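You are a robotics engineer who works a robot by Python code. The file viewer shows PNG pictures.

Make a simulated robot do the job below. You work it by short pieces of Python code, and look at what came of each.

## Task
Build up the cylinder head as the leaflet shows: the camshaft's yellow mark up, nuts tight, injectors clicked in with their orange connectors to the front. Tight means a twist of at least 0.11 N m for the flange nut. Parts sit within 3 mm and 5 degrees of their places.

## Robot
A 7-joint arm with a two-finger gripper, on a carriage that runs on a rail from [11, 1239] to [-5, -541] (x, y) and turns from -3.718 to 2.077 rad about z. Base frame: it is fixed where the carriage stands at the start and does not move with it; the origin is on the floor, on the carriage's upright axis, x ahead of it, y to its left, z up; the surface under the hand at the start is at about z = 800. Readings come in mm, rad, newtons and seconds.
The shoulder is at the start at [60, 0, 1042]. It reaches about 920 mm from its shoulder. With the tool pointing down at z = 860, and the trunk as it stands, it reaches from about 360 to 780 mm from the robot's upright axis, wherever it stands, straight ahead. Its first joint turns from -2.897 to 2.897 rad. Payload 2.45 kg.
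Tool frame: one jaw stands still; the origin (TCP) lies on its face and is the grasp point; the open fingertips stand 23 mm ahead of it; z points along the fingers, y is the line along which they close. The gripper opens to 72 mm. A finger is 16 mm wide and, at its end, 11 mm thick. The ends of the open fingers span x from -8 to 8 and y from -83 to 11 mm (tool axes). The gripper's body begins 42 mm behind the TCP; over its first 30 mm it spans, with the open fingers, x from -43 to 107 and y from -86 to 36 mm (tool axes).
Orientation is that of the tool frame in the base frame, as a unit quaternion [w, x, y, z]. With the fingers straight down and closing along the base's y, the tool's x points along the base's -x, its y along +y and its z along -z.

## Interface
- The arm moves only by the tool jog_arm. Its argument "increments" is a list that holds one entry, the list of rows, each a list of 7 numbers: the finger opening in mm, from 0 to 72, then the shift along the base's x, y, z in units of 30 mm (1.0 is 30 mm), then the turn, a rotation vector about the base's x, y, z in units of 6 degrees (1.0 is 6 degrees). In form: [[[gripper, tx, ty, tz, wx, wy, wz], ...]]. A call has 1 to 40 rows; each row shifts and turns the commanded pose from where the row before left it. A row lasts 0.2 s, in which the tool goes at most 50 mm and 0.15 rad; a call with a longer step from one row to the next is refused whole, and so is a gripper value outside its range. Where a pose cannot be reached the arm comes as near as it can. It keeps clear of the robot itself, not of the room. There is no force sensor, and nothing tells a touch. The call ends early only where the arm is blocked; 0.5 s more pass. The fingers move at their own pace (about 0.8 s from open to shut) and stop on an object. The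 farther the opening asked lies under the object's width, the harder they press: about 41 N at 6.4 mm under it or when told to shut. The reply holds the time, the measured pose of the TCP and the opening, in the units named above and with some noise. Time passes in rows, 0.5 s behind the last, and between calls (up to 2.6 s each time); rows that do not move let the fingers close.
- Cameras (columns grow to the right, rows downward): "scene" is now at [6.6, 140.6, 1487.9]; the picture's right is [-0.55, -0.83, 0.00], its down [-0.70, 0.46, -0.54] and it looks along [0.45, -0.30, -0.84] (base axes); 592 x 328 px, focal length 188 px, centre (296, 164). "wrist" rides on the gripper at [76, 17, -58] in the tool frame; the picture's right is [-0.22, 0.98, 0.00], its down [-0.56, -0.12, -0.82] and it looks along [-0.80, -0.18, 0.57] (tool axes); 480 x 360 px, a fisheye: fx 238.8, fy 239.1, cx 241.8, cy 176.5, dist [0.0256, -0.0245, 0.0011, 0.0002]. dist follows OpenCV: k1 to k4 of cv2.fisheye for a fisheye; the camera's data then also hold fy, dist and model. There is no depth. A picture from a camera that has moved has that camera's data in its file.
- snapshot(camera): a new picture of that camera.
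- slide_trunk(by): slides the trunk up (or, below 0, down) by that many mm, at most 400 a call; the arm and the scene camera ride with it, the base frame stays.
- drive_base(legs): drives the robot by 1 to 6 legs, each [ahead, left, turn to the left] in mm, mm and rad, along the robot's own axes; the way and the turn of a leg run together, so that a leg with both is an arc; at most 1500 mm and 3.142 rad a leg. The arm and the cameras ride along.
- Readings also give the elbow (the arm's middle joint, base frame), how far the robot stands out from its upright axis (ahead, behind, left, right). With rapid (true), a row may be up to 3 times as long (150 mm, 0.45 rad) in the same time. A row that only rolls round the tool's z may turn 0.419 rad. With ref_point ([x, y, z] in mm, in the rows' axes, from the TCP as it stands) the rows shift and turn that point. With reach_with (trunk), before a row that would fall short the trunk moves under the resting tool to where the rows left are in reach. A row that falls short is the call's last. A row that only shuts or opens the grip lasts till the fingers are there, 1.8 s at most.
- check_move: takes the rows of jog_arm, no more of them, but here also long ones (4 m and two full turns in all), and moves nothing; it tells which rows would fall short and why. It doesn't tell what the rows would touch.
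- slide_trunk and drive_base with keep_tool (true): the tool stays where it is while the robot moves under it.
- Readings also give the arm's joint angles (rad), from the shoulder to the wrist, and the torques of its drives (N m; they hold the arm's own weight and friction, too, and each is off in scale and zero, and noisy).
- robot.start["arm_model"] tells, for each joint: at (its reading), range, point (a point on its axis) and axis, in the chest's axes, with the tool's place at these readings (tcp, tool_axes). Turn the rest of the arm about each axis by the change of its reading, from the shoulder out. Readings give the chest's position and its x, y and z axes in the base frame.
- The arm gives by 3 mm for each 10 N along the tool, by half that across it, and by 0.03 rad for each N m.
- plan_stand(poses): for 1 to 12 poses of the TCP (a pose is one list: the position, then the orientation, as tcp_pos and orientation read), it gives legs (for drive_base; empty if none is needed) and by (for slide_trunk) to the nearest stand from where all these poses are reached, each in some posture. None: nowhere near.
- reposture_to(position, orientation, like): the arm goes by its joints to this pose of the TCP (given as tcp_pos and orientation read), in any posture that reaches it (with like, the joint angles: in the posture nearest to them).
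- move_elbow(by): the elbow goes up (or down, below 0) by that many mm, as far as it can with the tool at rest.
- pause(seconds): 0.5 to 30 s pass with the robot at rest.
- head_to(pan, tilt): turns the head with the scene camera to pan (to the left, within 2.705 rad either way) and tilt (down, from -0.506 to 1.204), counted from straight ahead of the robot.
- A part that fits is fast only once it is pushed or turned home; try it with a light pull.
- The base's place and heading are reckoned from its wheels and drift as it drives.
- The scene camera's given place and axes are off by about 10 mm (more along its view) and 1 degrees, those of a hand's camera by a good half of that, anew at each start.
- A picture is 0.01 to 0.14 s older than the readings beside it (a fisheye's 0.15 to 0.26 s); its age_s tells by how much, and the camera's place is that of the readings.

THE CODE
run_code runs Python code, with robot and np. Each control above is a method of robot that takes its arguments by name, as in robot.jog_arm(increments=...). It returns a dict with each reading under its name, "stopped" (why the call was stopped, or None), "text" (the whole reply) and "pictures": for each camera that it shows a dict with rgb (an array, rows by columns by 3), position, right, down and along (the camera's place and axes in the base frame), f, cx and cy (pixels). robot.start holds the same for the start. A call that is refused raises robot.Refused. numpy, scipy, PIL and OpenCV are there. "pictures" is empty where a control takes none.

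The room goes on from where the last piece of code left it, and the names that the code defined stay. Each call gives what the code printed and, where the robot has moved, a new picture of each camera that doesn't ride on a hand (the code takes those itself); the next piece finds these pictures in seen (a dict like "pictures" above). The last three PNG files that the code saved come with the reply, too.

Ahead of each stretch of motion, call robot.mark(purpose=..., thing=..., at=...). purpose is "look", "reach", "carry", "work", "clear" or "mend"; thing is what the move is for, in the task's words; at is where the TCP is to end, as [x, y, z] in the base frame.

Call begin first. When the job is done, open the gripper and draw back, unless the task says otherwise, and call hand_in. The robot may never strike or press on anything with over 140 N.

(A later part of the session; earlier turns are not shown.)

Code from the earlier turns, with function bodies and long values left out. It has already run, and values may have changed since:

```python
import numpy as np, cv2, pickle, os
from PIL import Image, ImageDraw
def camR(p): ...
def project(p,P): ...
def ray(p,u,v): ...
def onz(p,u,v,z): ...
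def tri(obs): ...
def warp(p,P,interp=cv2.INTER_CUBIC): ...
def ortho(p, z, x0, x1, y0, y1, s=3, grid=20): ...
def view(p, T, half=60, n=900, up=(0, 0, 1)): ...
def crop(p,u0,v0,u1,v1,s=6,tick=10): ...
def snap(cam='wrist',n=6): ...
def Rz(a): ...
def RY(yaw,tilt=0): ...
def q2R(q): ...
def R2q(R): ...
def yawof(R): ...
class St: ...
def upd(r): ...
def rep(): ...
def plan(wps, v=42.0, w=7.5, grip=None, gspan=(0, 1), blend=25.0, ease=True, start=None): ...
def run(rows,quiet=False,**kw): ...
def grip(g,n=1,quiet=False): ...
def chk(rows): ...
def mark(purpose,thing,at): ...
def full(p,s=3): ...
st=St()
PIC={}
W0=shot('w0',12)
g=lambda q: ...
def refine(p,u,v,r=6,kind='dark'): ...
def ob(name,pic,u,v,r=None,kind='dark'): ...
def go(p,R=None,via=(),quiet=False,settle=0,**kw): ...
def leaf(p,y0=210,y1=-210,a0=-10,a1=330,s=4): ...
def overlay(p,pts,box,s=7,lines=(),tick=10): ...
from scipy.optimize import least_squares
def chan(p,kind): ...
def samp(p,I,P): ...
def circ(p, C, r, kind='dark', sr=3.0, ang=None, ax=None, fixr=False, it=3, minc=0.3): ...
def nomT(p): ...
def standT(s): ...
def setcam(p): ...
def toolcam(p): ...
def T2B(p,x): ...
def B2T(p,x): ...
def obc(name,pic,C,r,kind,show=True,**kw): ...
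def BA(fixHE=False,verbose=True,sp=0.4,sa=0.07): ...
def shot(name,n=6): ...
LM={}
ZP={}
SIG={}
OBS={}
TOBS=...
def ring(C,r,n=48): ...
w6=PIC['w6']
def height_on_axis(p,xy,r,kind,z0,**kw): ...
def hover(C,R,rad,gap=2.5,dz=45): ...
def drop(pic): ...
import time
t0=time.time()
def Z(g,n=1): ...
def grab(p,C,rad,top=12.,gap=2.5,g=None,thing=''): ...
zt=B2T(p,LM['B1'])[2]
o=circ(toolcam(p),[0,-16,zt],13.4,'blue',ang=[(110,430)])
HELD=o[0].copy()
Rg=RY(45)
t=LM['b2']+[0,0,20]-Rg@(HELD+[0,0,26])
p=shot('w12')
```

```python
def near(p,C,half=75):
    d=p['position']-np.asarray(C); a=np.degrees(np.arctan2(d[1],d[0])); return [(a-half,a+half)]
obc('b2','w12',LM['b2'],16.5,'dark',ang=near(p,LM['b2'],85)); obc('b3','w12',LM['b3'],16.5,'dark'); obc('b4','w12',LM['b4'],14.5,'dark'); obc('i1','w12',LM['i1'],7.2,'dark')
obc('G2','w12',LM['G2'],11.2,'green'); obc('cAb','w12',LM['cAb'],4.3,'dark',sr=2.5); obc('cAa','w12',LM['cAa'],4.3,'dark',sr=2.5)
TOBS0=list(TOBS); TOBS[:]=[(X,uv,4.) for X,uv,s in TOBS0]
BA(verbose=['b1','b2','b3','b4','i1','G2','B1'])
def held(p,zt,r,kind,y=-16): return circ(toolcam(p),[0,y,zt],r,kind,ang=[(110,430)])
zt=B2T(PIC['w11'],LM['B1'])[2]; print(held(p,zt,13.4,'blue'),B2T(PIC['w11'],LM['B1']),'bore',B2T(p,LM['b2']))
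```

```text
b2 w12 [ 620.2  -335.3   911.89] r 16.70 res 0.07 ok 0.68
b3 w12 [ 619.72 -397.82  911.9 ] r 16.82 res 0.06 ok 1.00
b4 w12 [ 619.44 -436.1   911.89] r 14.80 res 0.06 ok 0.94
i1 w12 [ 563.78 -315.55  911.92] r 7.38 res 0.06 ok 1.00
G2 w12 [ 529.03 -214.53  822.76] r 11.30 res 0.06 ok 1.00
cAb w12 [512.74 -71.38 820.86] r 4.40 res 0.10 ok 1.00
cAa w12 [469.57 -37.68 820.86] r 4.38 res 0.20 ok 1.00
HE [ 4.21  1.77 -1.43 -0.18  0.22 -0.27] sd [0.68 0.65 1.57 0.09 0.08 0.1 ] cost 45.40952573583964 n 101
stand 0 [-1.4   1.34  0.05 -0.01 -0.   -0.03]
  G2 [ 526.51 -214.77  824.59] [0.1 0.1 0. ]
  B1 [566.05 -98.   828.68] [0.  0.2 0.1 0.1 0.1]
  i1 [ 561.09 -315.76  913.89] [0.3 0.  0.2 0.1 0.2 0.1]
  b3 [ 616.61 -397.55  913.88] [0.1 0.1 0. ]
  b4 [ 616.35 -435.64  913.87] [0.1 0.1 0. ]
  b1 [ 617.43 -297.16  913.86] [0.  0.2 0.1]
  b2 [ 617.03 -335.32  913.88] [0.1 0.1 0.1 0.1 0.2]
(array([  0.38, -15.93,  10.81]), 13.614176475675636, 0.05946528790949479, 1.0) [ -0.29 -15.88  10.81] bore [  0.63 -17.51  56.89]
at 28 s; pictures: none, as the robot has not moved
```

```python
def insert(p,C,H,thing,zend=26.,H_len=26.,g_open=None):
    c=B2T(p,C); Rt=p['T'][1]; d=Rt@np.array([c[0]-H[0],c[1]-H[1],0]); print('corr',d)
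    gap=c[2]-(H[2]+H_len); tot=c[2]-zend; base=st.cp+d; dn=Rt[:,2]*0+np.array([0,0,-1.])
    mark('carry',thing,base+dn*tot); tau0=st.tau.copy(); e0=p['T'][0]-st.cp
    go(base+dn*(gap+6),via=[(base+dn*(gap-4),None)],v=[12,5],ease=False,quiet=True)
    gv=st.pos-st.cp-e0; print('give',gv,st.tau-tau0)
    if gv[2]>2.8: print('JAM?'); return False
    if tot-gap-6>1:
        go(base+dn*tot,v=5,ease=False,quiet=True); gv=st.pos-st.cp-e0; print('give',gv,st.tau-tau0)
    return gv[2]<3
def release(g,thing,up=55,lat=(0,0,0),settle=2):
    back=st.cR@np.array([0,1.2,0]); t=st.cp+back+[0,0,up]+np.array(lat)
    mark('clear',thing,t); rows=Z(g); st.g=float(g)
    run(rows+plan([(st.cp+back+[0,0,4],None),(t,None)],v=[8,35])+Z(g,settle))
ok=insert(p,LM['b2'],np.array([0.2,-15.93,10.8]),'blue tappet')
if ok:
    release(40,'blue tappet',up=65); p=shot('w13'); full(p,2).save('a.png')
    print(height_on_axis(p,LM['b2'][:2],13.4,'blue',921))
```

```text
corr [ 0.81 -1.42  0.  ]
give [-0.64 -0.21 -0.88] [-0.56 -0.81 -0.47  1.58  0.1   0.2   0.11]
give [ 0.46 -0.01  0.62] [-0.34 -1.05 -0.41  0.65  0.03 -0.02  0.07]
t 31.1 pos [ 604.8 -323.2 1004.5] err [-0.93 -2.35 -0.93] yaw 44.9 rerr [-0.04  0.11 -0.08] w 39.5 
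  q [ 0.37  0.66  0.48  1.6  -0.66  1.14 -0.87] tau [  0.25 -23.29   3.31  -7.32  -0.17  -0.11  -0.01] stop None
(array([ 617.23, -335.82,  923.75]), 13.26345142140849)
at 31 s; pictures: scene, a.png
```

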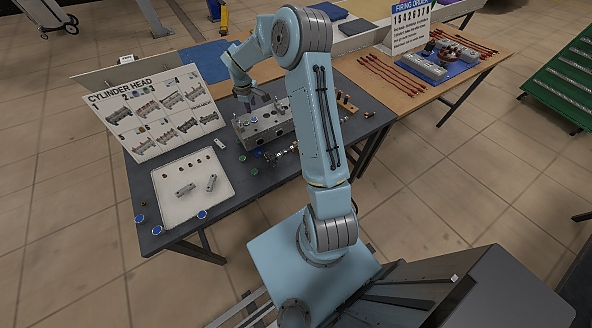

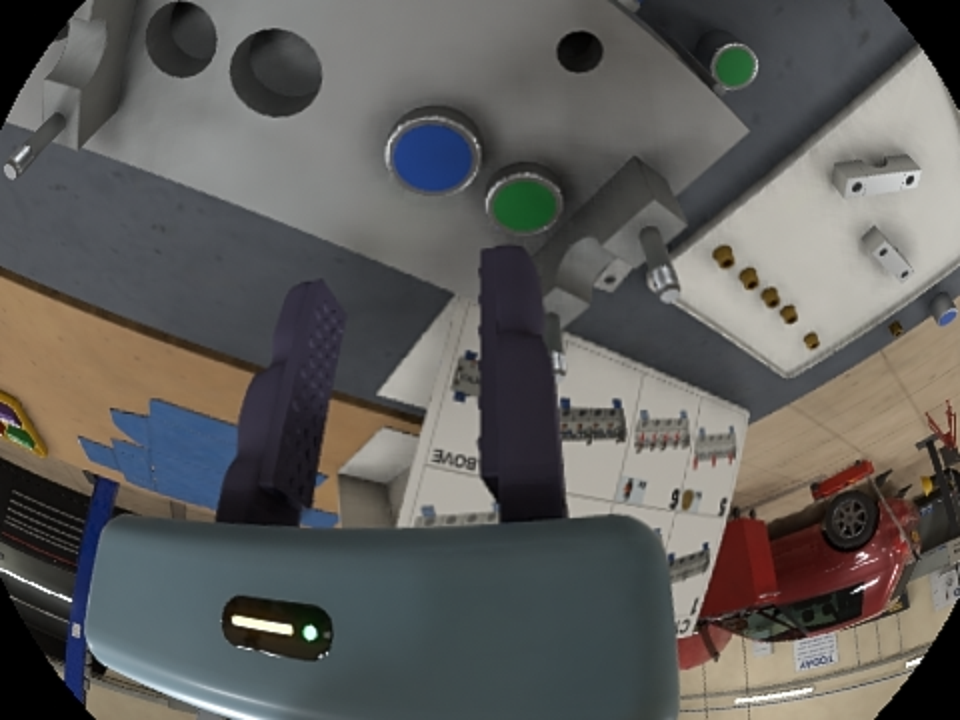

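```python
obc('b3','w13',LM['b3'],16.5,'dark'); obc('b4','w13',LM['b4'],14.5,'dark'); obc('i1','w13',LM['i1'],7.2,'dark'); obc('G2','w13',LM['G2'],11.2,'green')
w10=PIC['w10']
for n,a,b in [('B2',(396.5,167.5),(449,170)),('B3',(374,204.5),(391,233.5)),('B4',(343.5,217),(337.5,253))]:
    X,r=tri([(w6,*a),(w10,*b)]); print(n,X,r); X=onz(w10,*b,824.6)
    obc(n,'w6',onz(w6,*a,824.6),13.3,'blue',sr=5); obc(n,'w10',X,13.3,'blue',sr=6); ZP[n]='gtop'; SIG[n]=0.4
obc('B4','w0',onz(W0,456.6,28.4,824.6),13.3,'blue')
BA(verbose=['B2','B3','B4','G1','G2','b3','b4'])
```

```text
b3 w13 [ 617.36 -397.25  913.88] r 16.74 res 0.06 ok 1.00
b4 w13 [ 617.1  -435.38  913.87] r 14.74 res 0.06 ok 0.82
i1 w13 [ 561.56 -315.36  913.89] r 7.35 res 0.06 ok 1.00
G2 w13 [ 526.89 -214.3   824.59] r 11.29 res 0.06 ok 1.00
B2 [368.58  22.48 820.63] [0.323389151116536, 0.6806145783379578]
B2 w6 [371.04  18.39 824.6 ] r 13.77 res 0.25 ok 1.00
B2 w10 [371.67  18.21 824.6 ] r 13.49 res 0.13 ok 1.00
B3 [391.87 195.99 814.85] [0.3507548153750905, 0.6183338788921457]
B3 w6 [403.07 171.51 824.6 ] r 13.61 res 0.78 ok 1.00
B3 w10 [402.74 171.19 824.6 ] r 14.26 res 0.60 ok 1.00
B4 [480.74 222.9  821.92] [0.32730814921758694, 0.5760855090564859]
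B4 w6 [481.09 217.18 824.6 ] r 13.71 res 0.51 ok 1.00
B4 w10 [481.61 218.26 824.6 ] r 14.44 res 0.64 ok 1.00
B4 w0 [481.84 216.36 824.6 ] r 13.16 res 0.24 ok 1.00
HE [ 4.3   1.46 -1.43 -0.18  0.25 -0.26] sd [0.56 0.55 1.55 0.09 0.07 0.1 ] cost 47.98484138783416 n 117
stand 0 [-0.9   1.22  0.09 -0.01 -0.01 -0.01]
  G2 [ 526.79 -214.97  824.63] [0.1 0.1 0.  0. ]
  b3 [ 616.99 -397.74  913.91] [0.1 0.1 0.  0.1]
  b4 [ 616.73 -435.83  913.91] [0.1 0.1 0.  0.1]
  G1 [ 435.53 -228.12  824.63] [0.2 0.2 0.1 0.1]
  B2 [371.97  17.94 824.63] [0.2 0.1]
  B3 [403.37 170.53 824.63] [0.1 0.1]
  B4 [482.03 216.38 824.63] [0.1 0.1 0.1]
at 31 s; pictures: none, as the robot has not moved
```

```python
ERR=np.array([-0.7,-2.2,-0.6])
def nxt():
    global NP; NP+=1; return 'w%d'%NP
NP=13
def approach(name,R,rad,rc,kind,thing,via,g=None,dz=45):
    t=hover(LM[name],R,rad,dz=dz); rows=plan(via+[(t-ERR,R)],grip=2*rad+12 if g is None else g)
    r=robot.check_move(increments=[rows]); 
    if 'every row' not in r['text']: print(r['text']); return None
    mark('reach',thing,t); run(rows+Z(rows[-1][0],2))
    p=shot(nxt()); full(p,2).save('a.png')
    o=circ(p,LM[name],rc,kind,sr=4); print(o,LM[name])
    if o is None or np.linalg.norm(o[0]-LM[name])>5 or abs(o[1]-rc)>0.6 or o[2]>0.2: print('NOT AS EXPECTED'); return None
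    obc(name,p['name'],o[0],rc,kind,show=False); LM[name]=o[0]; print('in tool',B2T(p,o[0])); return p
def inhand(name,rc,kind,rad):
    p=shot(nxt()); zt=B2T(p,LM[name])[2]; o=held(p,zt,rc,kind,-rad); print('held',o,B2T(p,LM[name])); return o[0]
def tobore(b,R,H,thing,via,rb,others=()):
    t=LM[b]+[0,0,20]-R@(H+[0,0,26]); rows=plan(via+[(t+[0,0,35]-ERR,R),(t-ERR,R)],v=[42]*(len(via)+1)+[30])
    r=robot.check_move(increments=[rows]); 
    if 'every row' not in r['text']: print(r['text']); return None
    mark('carry',thing,t); run(rows+Z(st.g,2))
    p=shot(nxt()); full(p,2).save('a.png')
    o=circ(p,LM[b],rb,'dark',ang=near(p,LM[b],65),sr=3.5); print(b,o,LM[b])
    if o is None or o[2]>0.15 or abs(o[1]-rb)>0.7: print('NOT AS EXPECTED'); return None
    obc(b,p['name'],o[0],rb,'dark',ang=near(p,LM[b],65),fixr=True)
    for n,r in others: obc(n,p['name'],LM[n],r,'dark')
    return p
p=approach('B2',RY(0),16,13.5,'blue','blue tappet',[([540,-250,1012],RY(36)),([400,-10,930],RY(4))])
if p is not None:
    grab(p,LM['B2'],16,thing='blue tappet'); H=inhand('B2',13.5,'blue',16)
```

```text
t 34.2 pos [372.8  36.8 869.1] err [ 0.13 -1.84 -1.13] yaw -0.1 rerr [-0.11  0.11 -0.11] w 43.6 
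  q [-0.64  0.7   0.22  2.03 -0.46  0.52  0.97] tau [  0.4  -21.49   1.8   -4.61  -0.13   0.13  -0.05] stop None
(array([373.31,  16.64, 824.63]), 13.602202444437921, 0.08117581820225439, 1.0) [371.97  17.94 824.63]
in tool [ -0.42 -19.91  44.61]
t 36.2 pos [372.5  35.2 836.2] err [-0.51 -1.94 -1.42] yaw 0.0 rerr [-0.11  0.11  0.  ] w 31.6 
  q [-0.67  0.77  0.18  2.03 -0.45  0.43  1.01] tau [ -0.28 -22.49   1.51  -4.2   -0.13   0.22   0.01] stop None
held (array([ -0.86, -15.78,  11.25]), 13.498619671167406, 0.12062287993976106, 1.0) [ -0.86 -18.94  11.25]
at 36 s; pictures: scene, a.png
```

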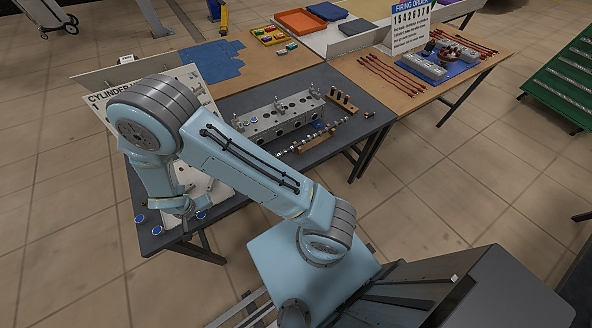

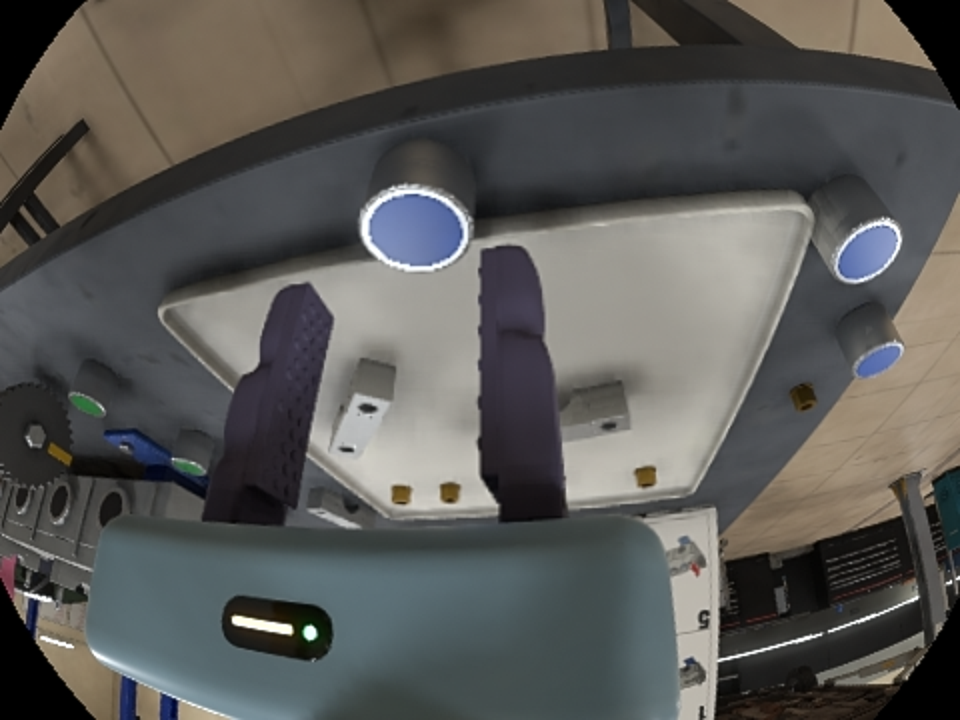

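```python
pa=PIC['w14']
obc('B3','w14',LM['B3'],13.5,'blue',sr=4); obc('B4','w14',LM['B4'],13.5,'blue',sr=4); obc('G1','w14',LM['G1'],11.3,'green',sr=4); obc('cAa','w14',LM['cAa'],4.4,'dark',sr=3)
p=tobore('b3',RY(0),H,'blue tappet',[(st.cp+[0,0,45],None),([470,-140,985],None),([570,-320,1022],None)],16.5,[('i2',7.3),('i1',7.3),('b4',14.5)])
if p is not None:
    BA(verbose=['b3','b4','B3','B4','G1'])
    H=held(p,H[2],13.5,'blue')[0]; print(H,B2T(p,LM['b3']))
    if insert(p,LM['b3'],H,'blue tappet'):
        release(40,'blue tappet',up=65); p=shot(nxt()); full(p,2).save('b.png')
        print(height_on_axis(p,LM['b3'][:2],13.4,'blue',921))
```

```text
B3 w14 [404.15 168.39 824.63] r 13.59 res 0.08 ok 1.00
B4 w14 [483.72 214.66 824.63] r 13.91 res 0.16 ok 1.00
G1 w14 [ 436.14 -228.87  824.63] r 11.22 res 0.32 ok 1.00
cAa w14 [469.15 -40.44 822.54] r 4.39 res 0.18 ok 1.00
t 39.9 pos [ 616.7 -382.5  970.9] err [-0.13 -2.74 -0.85] yaw -0.0 rerr [-0.11  0.   -0.  ] w 31.6 
  q [ 0.34  0.72  0.29  1.55 -0.53  1.06 -0.26] tau [ -0.37 -25.08   2.12  -7.33  -0.25   0.13   0.04] stop None
b3 (array([ 617.29, -397.34,  913.91]), 16.670327269529967, 0.0671788431121314, 0.7045454545454546) [ 616.99 -397.74  913.91]
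b3 w16 [ 617.08 -397.25  913.91] r 16.50 res 0.06 ok 0.70
i2 w16 [ 561.01 -415.97  913.91] r 7.36 res 0.06 ok 1.00
i1 w16 no fit
b4 w16 [ 617.17 -435.71  913.91] r 14.75 res 0.11 ok 0.88
HE [ 4.33  1.38 -1.39 -0.16  0.26 -0.27] sd [0.38 0.34 1.52 0.06 0.06 0.07] cost 55.81747018883051 n 133
stand 0 [-0.67  1.02 -0.04 -0.01 -0.   -0.01]
  b3 [ 617.04 -397.7   914.05] [0.1 0.  0.1 0.1 0.2]
  b4 [ 616.88 -435.87  914.05] [0.1 0.1 0.1 0.1 0.2]
  G1 [ 435.88 -228.45  824.85] [0.2 0.1 0.1 0.1 0.1]
  B3 [403.8  168.41 824.85] [0.3 0.1 0.2]
  B4 [482.49 214.27 824.88] [0.2 0.2 0.3 0.2]
[ -0.7  -15.8   11.25] [ -0.08 -15.57  57.11]
corr [-0.63  0.23  0.  ]
give [ 0.11  0.74 -0.37] [ 0.39 -0.47  0.27 -0.74  0.08 -0.28 -0.09]
give [ 0.31  0.84 -0.23] [-0.14 -0.19 -0.08  0.04  0.03 -0.12 -0.04]
t 43.5 pos [ 615.9 -380.5 1004.8] err [-0.31 -2.17 -0.85] yaw 0.0 rerr [-0.11  0.11  0.  ] w 39.6 
  q [ 0.34  0.67  0.29  1.52 -0.53  1.15 -0.3 ] tau [ -0.33 -23.55   2.04  -8.05  -0.2    0.12  -0.04] stop None
(array([ 616.91, -398.  ,  923.74]), 13.35787072704488)
at 44 s; pictures: scene, a.png, b.png
```

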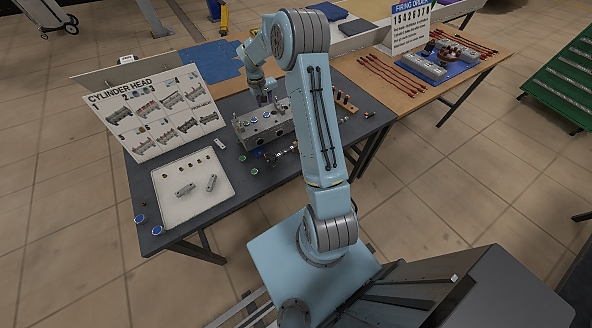

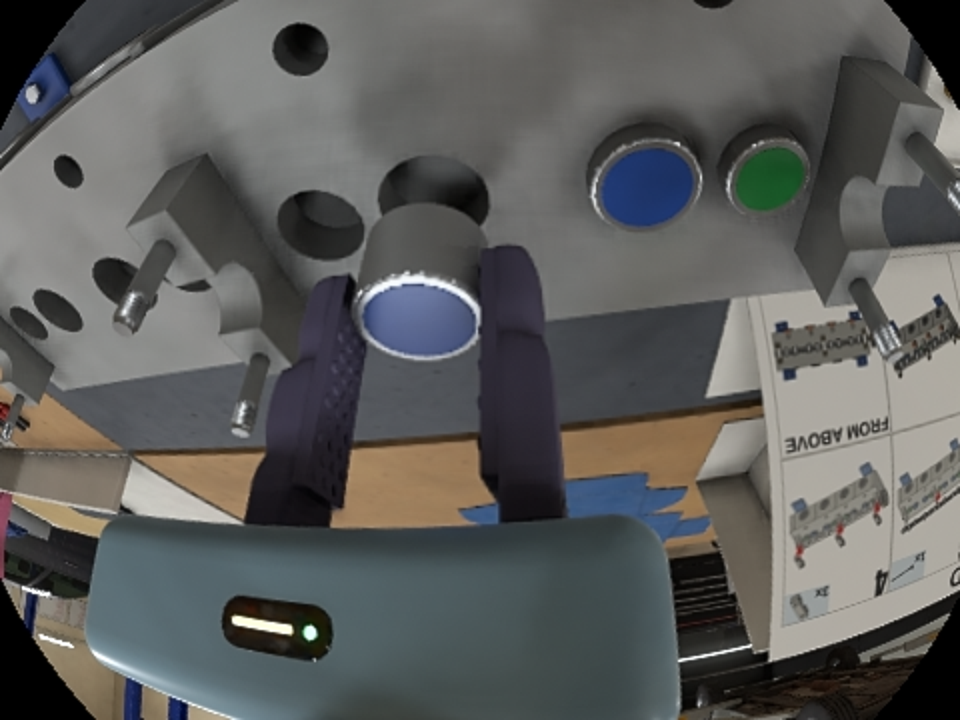

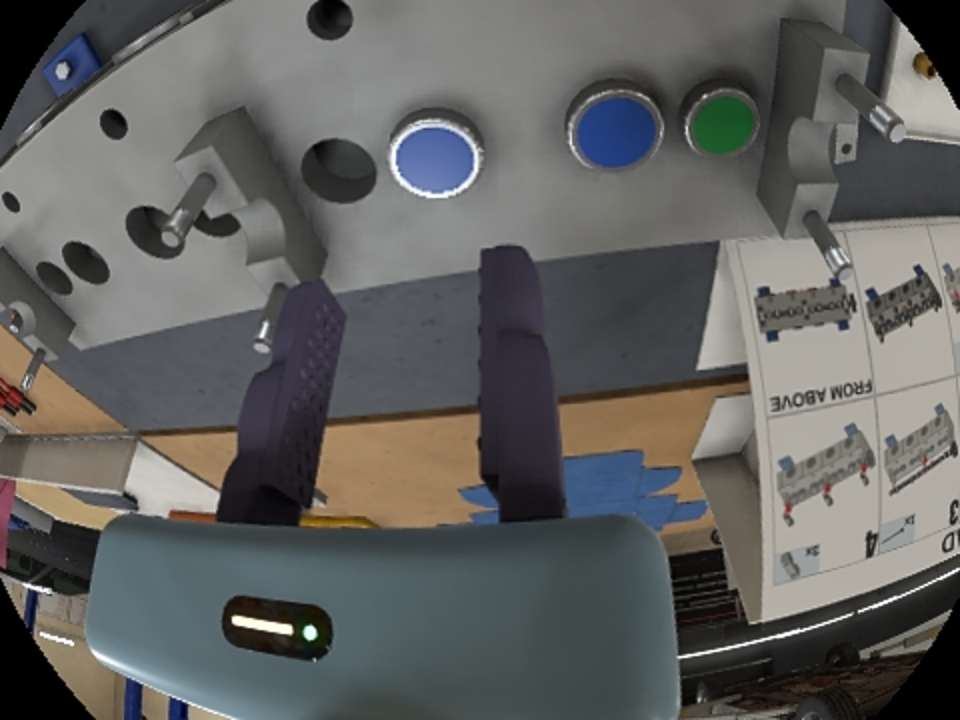

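```python
obc('b4','w17',LM['b4'],14.5,'dark'); obc('i2','w17',LM['i2'],7.3,'dark'); obc('i3','w17',LM['i3'],7.3,'dark'); obc('i3','w16',LM['i3'],7.3,'dark')
ax=(LM['b4']-LM['b1'])/138.6; print(ax)
for n,src,r in [('b5','b1',14.5),('b6','b2',16.5),('b7','b3',16.5),('b8','b4',14.5)]: LM[n]=LM[src]+ax*200.4; ZP[n]='deck'; OBS[n]={}
LM['i4']=LM['i3']+ax*100; ZP['i4']='deck'
for q in ['w16','w17','w0']:
    obc('b7',q,LM['b7'],16.5,'dark'); obc('b8',q,LM['b8'],14.5,'dark')
obc('i4','w17',LM['i4'],7.3,'dark'); obc('i4','w0',LM['i4'],7.3,'dark')
for n in ['b5','b6']: del OBS[n]
p=approach('B3',RY(-30),16,13.5,'blue','blue tappet',[([570,-270,1012],RY(-4)),([430,130,930],RY(-27))])
if p is not None:
    im=Image.new('RGB',(1500,1000))
    for i,z in enumerate([806,810,814]):
        im.paste(ortho(p,z,370,470,90,190,s=5,grid=10),(500*i,0)); im.paste(ortho(PIC['w14'],z,370,470,90,190,s=5,grid=10),(500*i,500))
    im.save('b.png')
```

```text
b4 w17 [ 617.17 -436.56  914.05] r 14.71 res 0.12 ok 0.93
i2 w17 [ 561.06 -416.86  914.06] r 7.38 res 0.06 ok 0.72
i3 w17 [ 560.37 -517.34  914.06] r 7.31 res 0.06 ok 1.00
i3 w16 [ 560.21 -516.56  914.06] r 7.28 res 0.06 ok 1.00
[-0.01 -1.    0.  ]
b7 w16 [ 615.82 -598.53  914.07] r 16.63 res 0.15 ok 1.00
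b8 w16 [ 615.54 -636.84  914.07] r 14.61 res 0.23 ok 0.79
b7 w17 [ 615.86 -599.19  914.07] r 16.60 res 0.13 ok 1.00
b8 w17 [ 615.58 -637.4   914.07] r 14.61 res 0.18 ok 0.83
b7 w0 [ 615.71 -597.97  914.07] r 16.31 res 0.30 ok 1.00
b8 w0 [ 615.28 -636.04  914.07] r 14.15 res 0.49 ok 0.96
i4 w17 [ 559.58 -617.63  914.06] r 7.20 res 0.12 ok 0.82
i4 w0 [ 559.14 -616.08  914.06] r 7.13 res 0.24 ok 1.00
t 47.5 pos [412.9 183.7 871.2] err [-0.85 -2.93  0.75] yaw -30.1 rerr [ 0.11 -0.03 -0.13] w 43.6 
  q [-0.84  0.92  0.15  1.48 -0.41  0.89  1.35] tau [  0.29 -27.18   1.59  -6.48  -0.02   0.12  -0.04] stop None
(array([404.55, 166.14, 824.85]), 13.506192627917786, 0.06723893574451267, 1.0) [403.8  168.41 824.85]
in tool [ -0.84 -19.42  45.94]
at 47 s; pictures: scene, a.png, b.png
```

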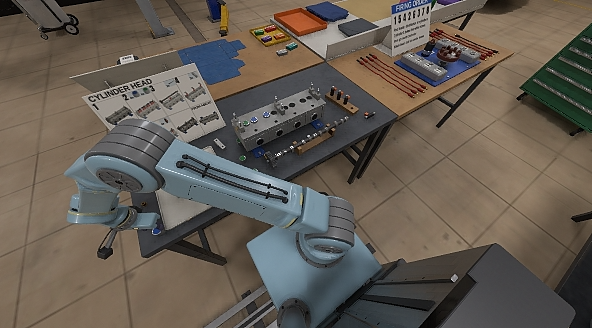

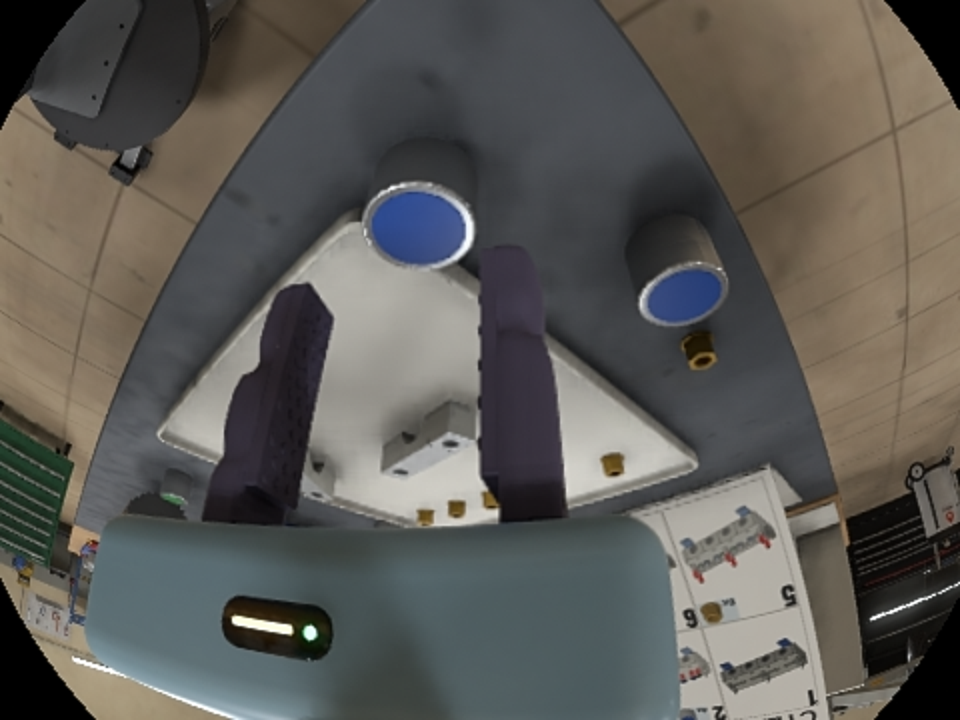

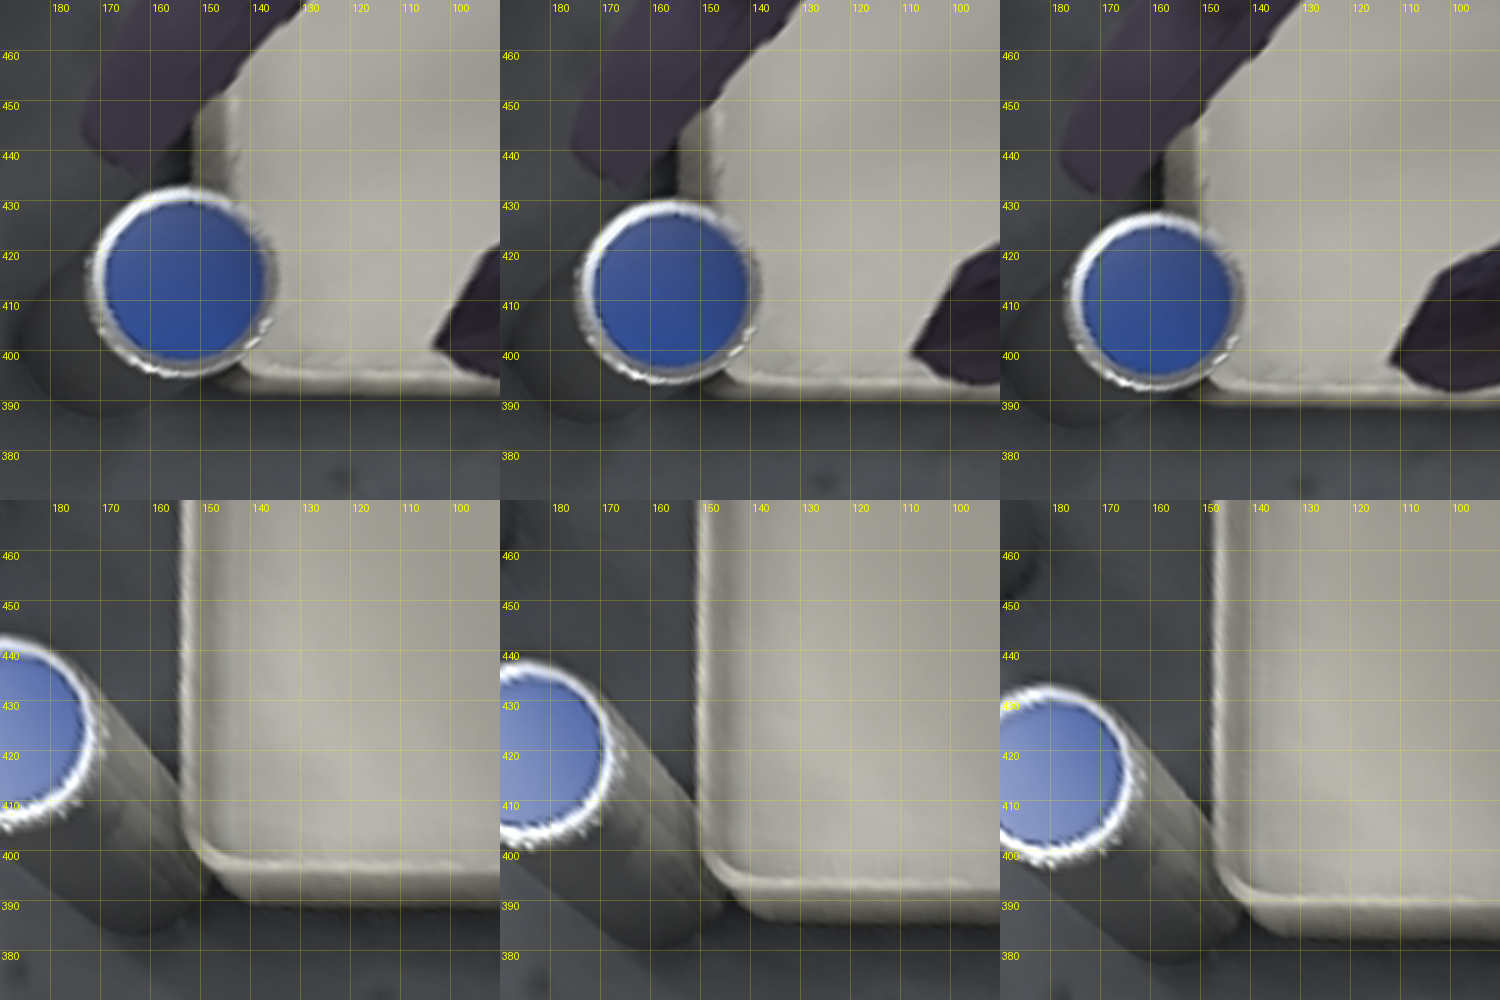

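```python
obc('B4',p['name'],LM['B4'],13.5,'blue',sr=4)
grab(p,LM['B3'],16,top=13.3,thing='blue tappet'); H=inhand('B3',13.5,'blue',16)
p=tobore('b6',RY(0),H,'blue tappet',[(st.cp+[0,0,45],None),([460,-60,985],RY(-20)),([560,-330,1025],RY(-8)),([600,-470,1025],RY(-1))],16.5,[('i3',7.3),('i4',7.3),('b7',16.5),('b8',14.5)])
if p is not None:
    BA(verbose=['b6','b7','b8','B4','B3'])
    H=held(p,H[2],13.5,'blue')[0]; print(H,B2T(p,LM['b6']))
    if insert(p,LM['b6'],H,'blue tappet'):
        release(40,'blue tappet',up=68); p=shot(nxt()); full(p,2).save('b.png')
        print(height_on_axis(p,LM['b6'][:2],13.4,'blue',921))
```

```text
B4 w18 [483.93 212.39 824.88] r 13.48 res 0.08 ok 1.00
t 50.3 pos [414.2 183.8 837.8] err [ 0.15 -1.68 -0.01] yaw -30.1 rerr [ 0.03  0.11 -0.13] w 31.6 
  q [-0.84  0.97  0.14  1.47 -0.39  0.83  1.37] tau [ -0.08 -25.45   2.03  -6.31  -0.02   0.19  -0.03] stop None
held (array([  1.29, -16.21,  13.23]), 13.522134893953753, 0.058546033260446606, 0.9345794392523364) [ -0.02 -20.07  13.23]
t 55.2 pos [ 619.4 -519.3  971.2] err [ 1.33 -2.06 -2.71] yaw -0.2 rerr [-0.    0.23 -0.23] w 31.6 
  q [ 0.53  0.8   0.26  1.37 -0.54  1.18 -0.55] tau [ -0.4  -27.03   1.92  -7.71  -0.21  -0.02   0.04] stop None
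b6 (array([ 615.51, -535.18,  914.08]), 16.33830817990167, 0.06677900345090926, 0.7727272727272727) [ 616.09 -535.65  914.08]
b6 w20 [ 615.71 -535.26  914.08] r 16.50 res 0.06 ok 0.77
i3 w20 [ 560.49 -515.89  914.06] r 7.23 res 0.01 ok 0.40
i4 w20 [ 559.6  -615.07  914.06] r 7.23 res 0.05 ok 1.00
b7 w20 [ 615.22 -596.84  914.07] r 16.50 res 0.11 ok 1.00
b8 w20 [ 614.89 -634.49  914.07] r 14.47 res 0.06 ok 0.89
HE [ 4.44  1.27 -1.47 -0.21  0.26 -0.28] sd [0.32 0.28 1.51 0.05 0.06 0.05] cost 70.27282648437478 n 163
stand 0 [-0.66  0.18 -0.05 -0.01 -0.    0.02]
  B3 [403.76 167.38 825.42] [0.3 0.3 0.3 0.2]
  B4 [482.41 213.18 825.43] [0.2 0.2 0.4 0.1 0.2]
  b7 [ 615.29 -597.4   914.24] [0.1 0.  0.1 0.1]
  b8 [ 614.96 -635.2   914.24] [0.1 0.1 0.1 0.1]
  b6 [ 615.67 -535.61  914.23] [0.]
[  1.35 -16.19  13.23] [  3.06 -15.79  57.27]
corr [-1.7   0.4   0.01]
give [-0.3   0.2   4.35] [-0.84  5.85 -0.07  2.51  0.21  0.38  0.03]
JAM?
at 56 s; pictures: scene, a.png
```

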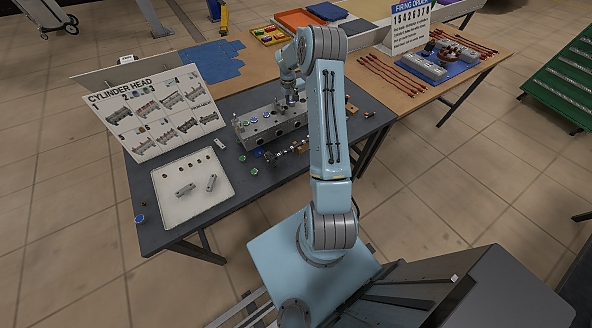

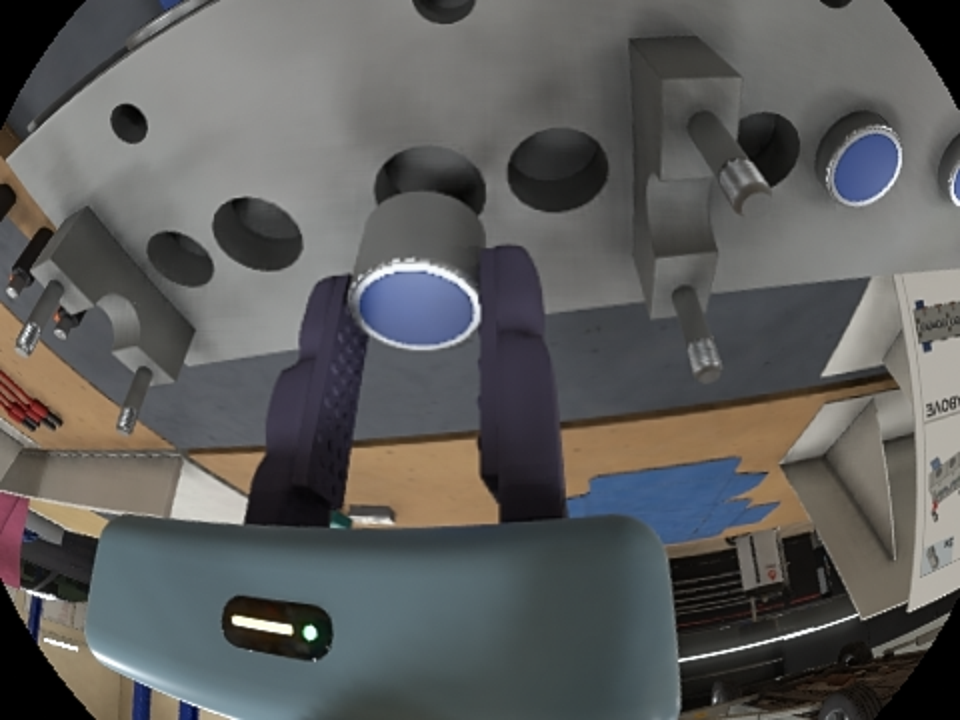

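```python
rep(); p=shot(nxt()); tc=toolcam(p)
o=held(p,13.23,13.5,'blue'); print(o)
for n,r in [('b7',16.5),('b8',14.5),('i4',7.3)]: print(n,circ(p,LM[n],r,'dark'),LM[n])
print(obc('b5',p['name'],LM['b5'],14.5,'dark'),obc('b5','w20',LM['b5'],14.5,'dark'))
c=B2T(p,LM['b6']); print(c)
overlay(tc,[],(150,60,280,190),s=8,lines=[ring(o[0],13.5),ring(c,16.5)],tick=0).save('a.png')
crop(p,150,60,280,190,s=8,tick=0).save('b.png')
```

```text
t 56.2 pos [ 617.  -519.2  951.8] err [ 0.63 -2.37  1.93] yaw -0.2 rerr [-0.23  0.11 -0.23] w 31.6 
  q [ 0.53  0.82  0.25  1.4  -0.53  1.11 -0.52] tau [ -1.24 -21.18   1.85  -5.2    0.     0.36   0.07] stop None
(array([  1.36, -16.19,  13.23]), 13.594813928963516, 0.11817459168529076, 1.0)
b7 (array([ 615.25, -598.06,  914.24]), 16.544266839045, 0.11344042078244243, 1.0) [ 615.29 -597.4   914.24]
b8 (array([ 615.05, -635.9 ,  914.24]), 14.564944538571268, 0.10981234789807282, 0.8472222222222222) [ 614.96 -635.2   914.24]
i4 (array([ 559.48, -616.4 ,  914.23]), 7.289086586488921, 0.06205129368860307, 1.0) [ 559.39 -615.67  914.23]
b5 w21 [ 615.84 -498.46  914.06] r 14.56 res 0.07 ok 0.92
b5 w20 [ 616.08 -497.86  914.06] r 14.58 res 0.06 ok 1.00
(array([ 615.84, -498.46,  914.06]), 14.562471168855787, 0.06596161304148396, 0.9166666666666666) (array([ 616.08, -497.86,  914.06]), 14.578771124085899, 0.061927265939345943, 1.0)
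[  1.37 -16.61  37.78]
at 56 s; pictures: a.png, b.png
```

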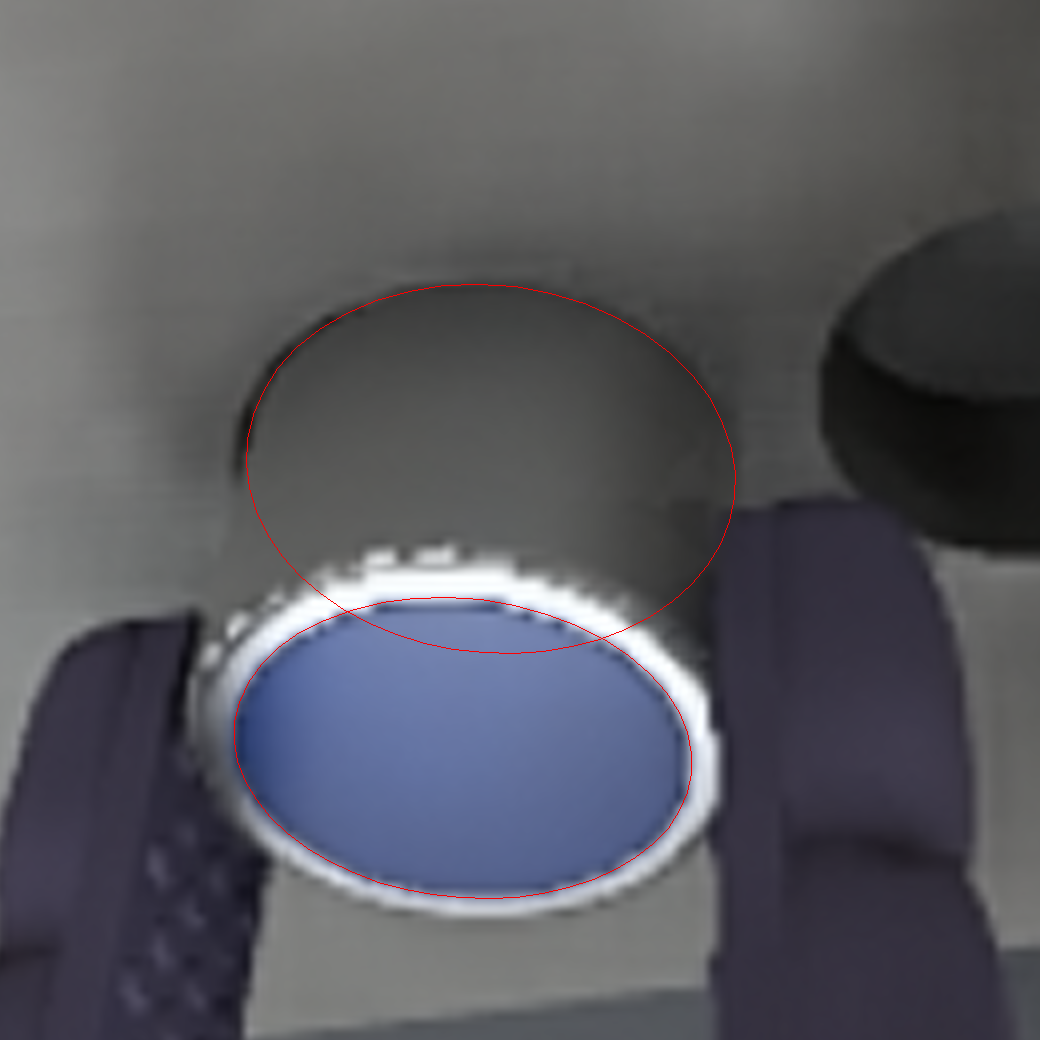

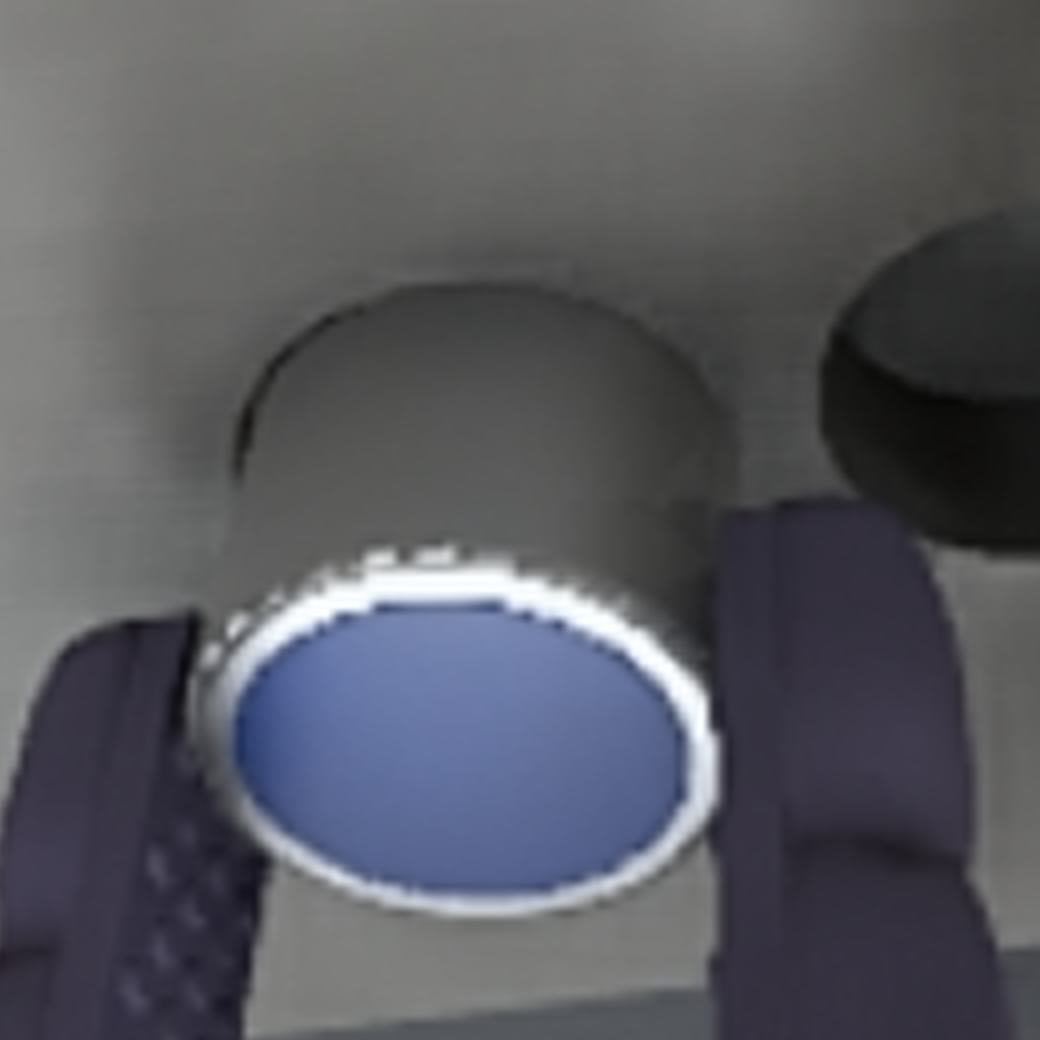

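```python
mark('mend','blue tappet',st.cp+[0,-1.2,-2])
c0=st.cp.copy(); tau0=np.array([-0.4,-27.03,1.92,-7.71,-0.21,-0.02,0.04])
run(plan([(c0+[0,-0.5,4.5],None),(c0+[-0.1,-1.3,4.5],None),(c0+[-0.1,-1.3,-1.5],None)],v=[5,1,3],ease=False)); print(st.tau-tau0)
if st.pos[2]<949:
    mark('carry','blue tappet',st.cp-[0,0,6]); go(st.cp-[0,0,6],v=5,ease=False); print(st.tau-tau0)
    if st.pos[2]<943:
        release(40,'blue tappet',up=68); p=shot(nxt()); full(p,2).save('b.png')
        print(height_on_axis(p,LM['b6'][:2],13.4,'blue',921))
```

```text
t 57.3 pos [ 617.2 -518.8  948. ] err [ 0.93 -0.67 -0.37] yaw -0.0 rerr [-0.    0.11 -0.  ] w 31.6 
  q [ 0.53  0.83  0.25  1.4  -0.53  1.1  -0.52] tau [  0.04 -25.73   1.61  -6.33  -0.14   0.56   0.11] stop None
[ 0.44  1.3  -0.31  1.38  0.07  0.58  0.07]
t 58.0 pos [ 616.8 -519.1  940.8] err [ 0.53 -0.97 -1.57] yaw -0.0 rerr [-0.    0.11 -0.  ] w 31.6 
  q [ 0.53  0.83  0.25  1.41 -0.53  1.09 -0.51] tau [  0.21 -25.9    1.36  -6.78  -0.26   0.55   0.05] stop None
[ 0.61  1.13 -0.56  0.93 -0.05  0.57  0.01]
t 59.8 pos [ 614.6 -519.5 1009.1] err [-1.67 -2.57 -1.27] yaw -0.0 rerr [-0.    0.11 -0.  ] w 39.8 
  q [ 0.53  0.75  0.25  1.35 -0.55  1.26 -0.59] tau [ -0.06 -25.32   1.78  -8.47  -0.25   0.04  -0.01] stop None
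(array([ 615.37, -536.31,  922.03]), 13.448985921921384)
at 60 s; pictures: scene, b.png
```

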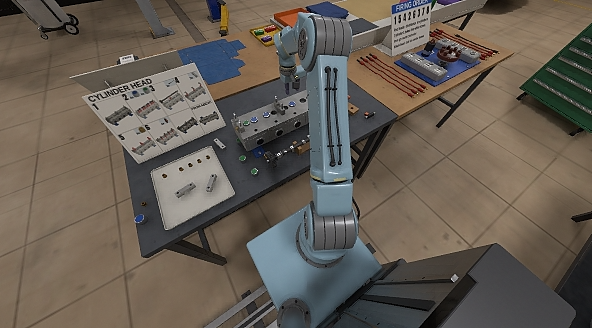

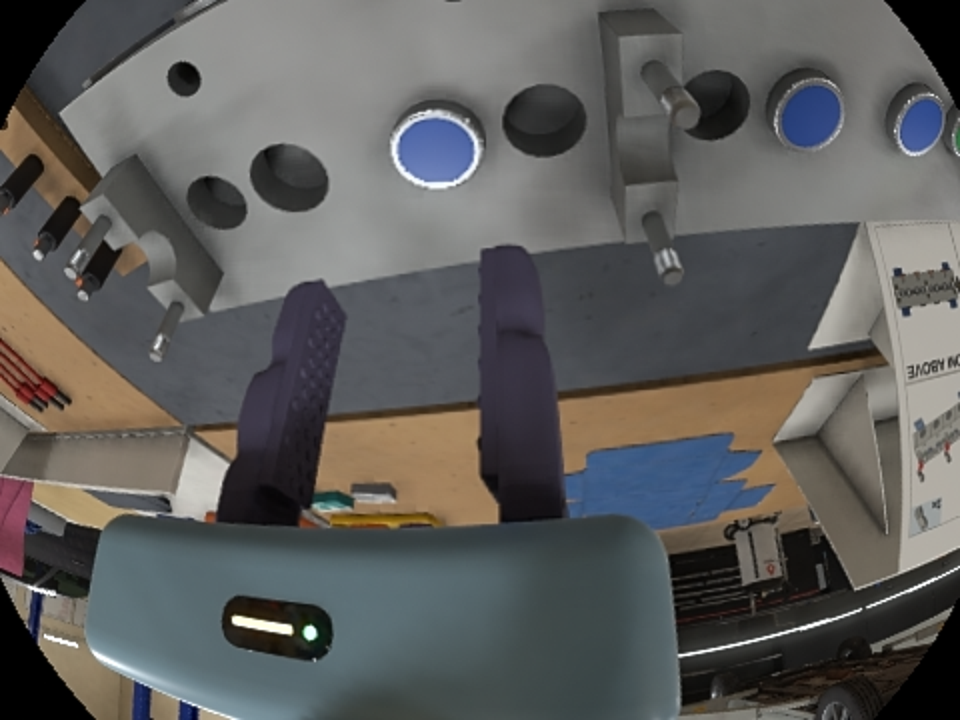

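```python
RAD={'b1':14.55,'b2':16.55,'b3':16.55,'b4':14.55,'b5':14.55,'b6':16.55,'b7':16.55,'b8':14.55,'i1':7.28,'i2':7.28,'i3':7.28,'i4':7.28}
FILLED={'b1','b2','b3','b6'}
def inview(p,C,r,m=3):
    uv=project(p,ring(C,r,12)); 
    return (uv[:,0].min()>m)&(uv[:,0].max()<480-m)&(uv[:,1].min()>m)&(uv[:,1].max()<255)&(np.hypot(uv[:,0]-241,uv[:,1]-177).max()<262)
def deck(p,skip=(),show=True):
    got=[]
    for n,r in RAD.items():
        if n in FILLED or n in skip or not inview(p,LM[n],r): continue
        o=circ(p,LM[n],r,'dark',sr=3)
        if o is not None and o[2]<0.16 and o[3]>0.78 and abs(o[1]-r)<0.45 and np.linalg.norm(o[0]-LM[n])<3.5:
            OBS.setdefault(n,{})[p['name']]=tuple(project(p,o[0])); got.append(n)
    if show: print('deck marks',got)
    return got
def loc(p,sp=0.6,sa=0.08):
    ns=[n for n in OBS if p['name'] in OBS[n] and n in LM and len(OBS[n])>=2]
    if not ns: print('no marks'); return
    L=np.array([LM[n] for n in ns]); uv=np.array([OBS[n][p['name']] for n in ns]); sg=np.array([SIG.get(n,0.25) for n in ns])
    def f(x):
        p['d']=x.copy(); setcam(p); e=((project(p,L)-uv)/sg[:,None]).ravel(); return np.concatenate([x/[sp,sp,sp,sa,sa,sa],e/np.sqrt(np.sqrt(1+(e/2)**2))])
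    so=least_squares(f,np.zeros(6)); f(so.x); print('loc',so.x,dict(zip(ns,np.round(np.linalg.norm(project(p,L)-uv,axis=1),1).tolist())))
def tobore(b,R,H,thing,via,h=7.):
    t=LM[b]+[0,0,h]-R@(H+[0,0,26]); rows=plan(via+[(t+[0,0,48]-ERR,R),(t-ERR,R)],v=[42]*(len(via)+1)+[26])
    r=robot.check_move(increments=[rows]); 
    if 'every row' not in r['text']: print(r['text']); return None
    mark('carry',thing,t); run(rows+Z(st.g,2))
    p=shot(nxt()); full(p,2).save('a.png'); deck(p,skip=[b]); loc(p)
    print(b,circ(p,LM[b],RAD[b],'dark',ang=near(p,LM[b],50),sr=1.8,fixr=True),LM[b])
    return p
deck(p); deck(PIC['w21'])
p=approach('B4',RY(-25),16,13.5,'blue','blue tappet',[([590,-420,1012],RY(-3)),([555,-230,1012],RY(-8)),([495,180,930],RY(-23))])
if p is not None:
    grab(p,LM['B4'],16,top=12.5,thing='blue tappet'); H=inhand('B4',13.5,'blue',16)
    BA(verbose=['b5','b7','b8','B4'])
    p=tobore('b7',RY(0),H,'blue tappet',[(st.cp+[0,0,45],None),([510,-40,985],RY(-18)),([555,-330,1025],RY(-9)),([595,-520,1025],RY(-1))])
    if p is not None:
        H=held(p,H[2],13.5,'blue')[0]; print(H,B2T(p,LM['b7']))
```

```text
deck marks ['b4', 'b5', 'b7', 'b8', 'i4']
deck marks ['b5', 'b7', 'b8', 'i4']
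t 64.7 pos [490.4 231.2 870.1] err [-0.53 -0.95 -0.93] yaw -25.2 rerr [ 0.11 -0.02 -0.18] w 43.7 
  q [-0.82  1.12  0.15  0.99 -0.49  1.21  1.06] tau [ -0.25 -30.74   1.51  -7.62  -0.03   0.13   0.04] stop None
(array([483.35, 213.5 , 825.43]), 13.477356679681716, 0.07691196016624602, 1.0) [482.41 213.18 825.43]
in tool [  0.48 -19.7   44.93]
t 66.7 pos [490.2 230.  838.2] err [ 0.2  -1.35 -0.4 ] yaw -25.2 rerr [ 0.11 -0.02 -0.18] w 31.6 
  q [-0.82  1.17  0.14  1.   -0.47  1.15  1.09] tau [ -0.14 -30.89   1.41  -7.87  -0.09   0.17   0.01] stop None
held (array([ -0.54, -15.92,  12.34]), 13.547426609671076, 0.11347109363413033, 1.0) [ -0.61 -18.57  12.34]
HE [ 4.47  1.36 -1.52 -0.2   0.26 -0.24] sd [0.29 0.26 1.51 0.05 0.06 0.05] cost 80.70802600803374 n 183
stand 0 [-0.47  0.29 -0.04 -0.02 -0.    0.01]
  B4 [482.92 213.37 825.4 ] [0.3 0.2 0.4 0.1 0.2 0.2]
  b7 [ 615.14 -597.76  914.26] [0.1 0.  0.1 0.1 0.1 0. ]
  b8 [ 614.83 -635.63  914.27] [0.1 0.  0.  0.1 0.  0.1]
  b5 [ 615.87 -498.    914.25] [0.2 0.  0.2]
t 72.3 pos [ 616.3 -579.5  958. ] err [ 1.    0.14 -2.21] yaw -0.5 rerr [-0.11  0.23 -0.46] w 31.6 
  q [ 0.6   0.87  0.23  1.26 -0.54  1.22 -0.67] tau [ -0.27 -28.25   2.02  -7.95  -0.22  -0.01   0.05] stop None
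deck marks ['b5', 'b8', 'i4']
loc [ 0.41 -0.42 -0.04 -0.03  0.    0.04] {'b8': 0.1, 'i4': 0.1, 'b5': 0.1}
b7 (array([ 614.98, -597.67,  914.26]), 16.55, 0.1153411035244698, 1.0) [ 615.14 -597.76  914.26]
[ -0.54 -16.01  12.34] [  1.48 -17.5   43.7 ]
at 72 s; pictures: scene, a.png
```

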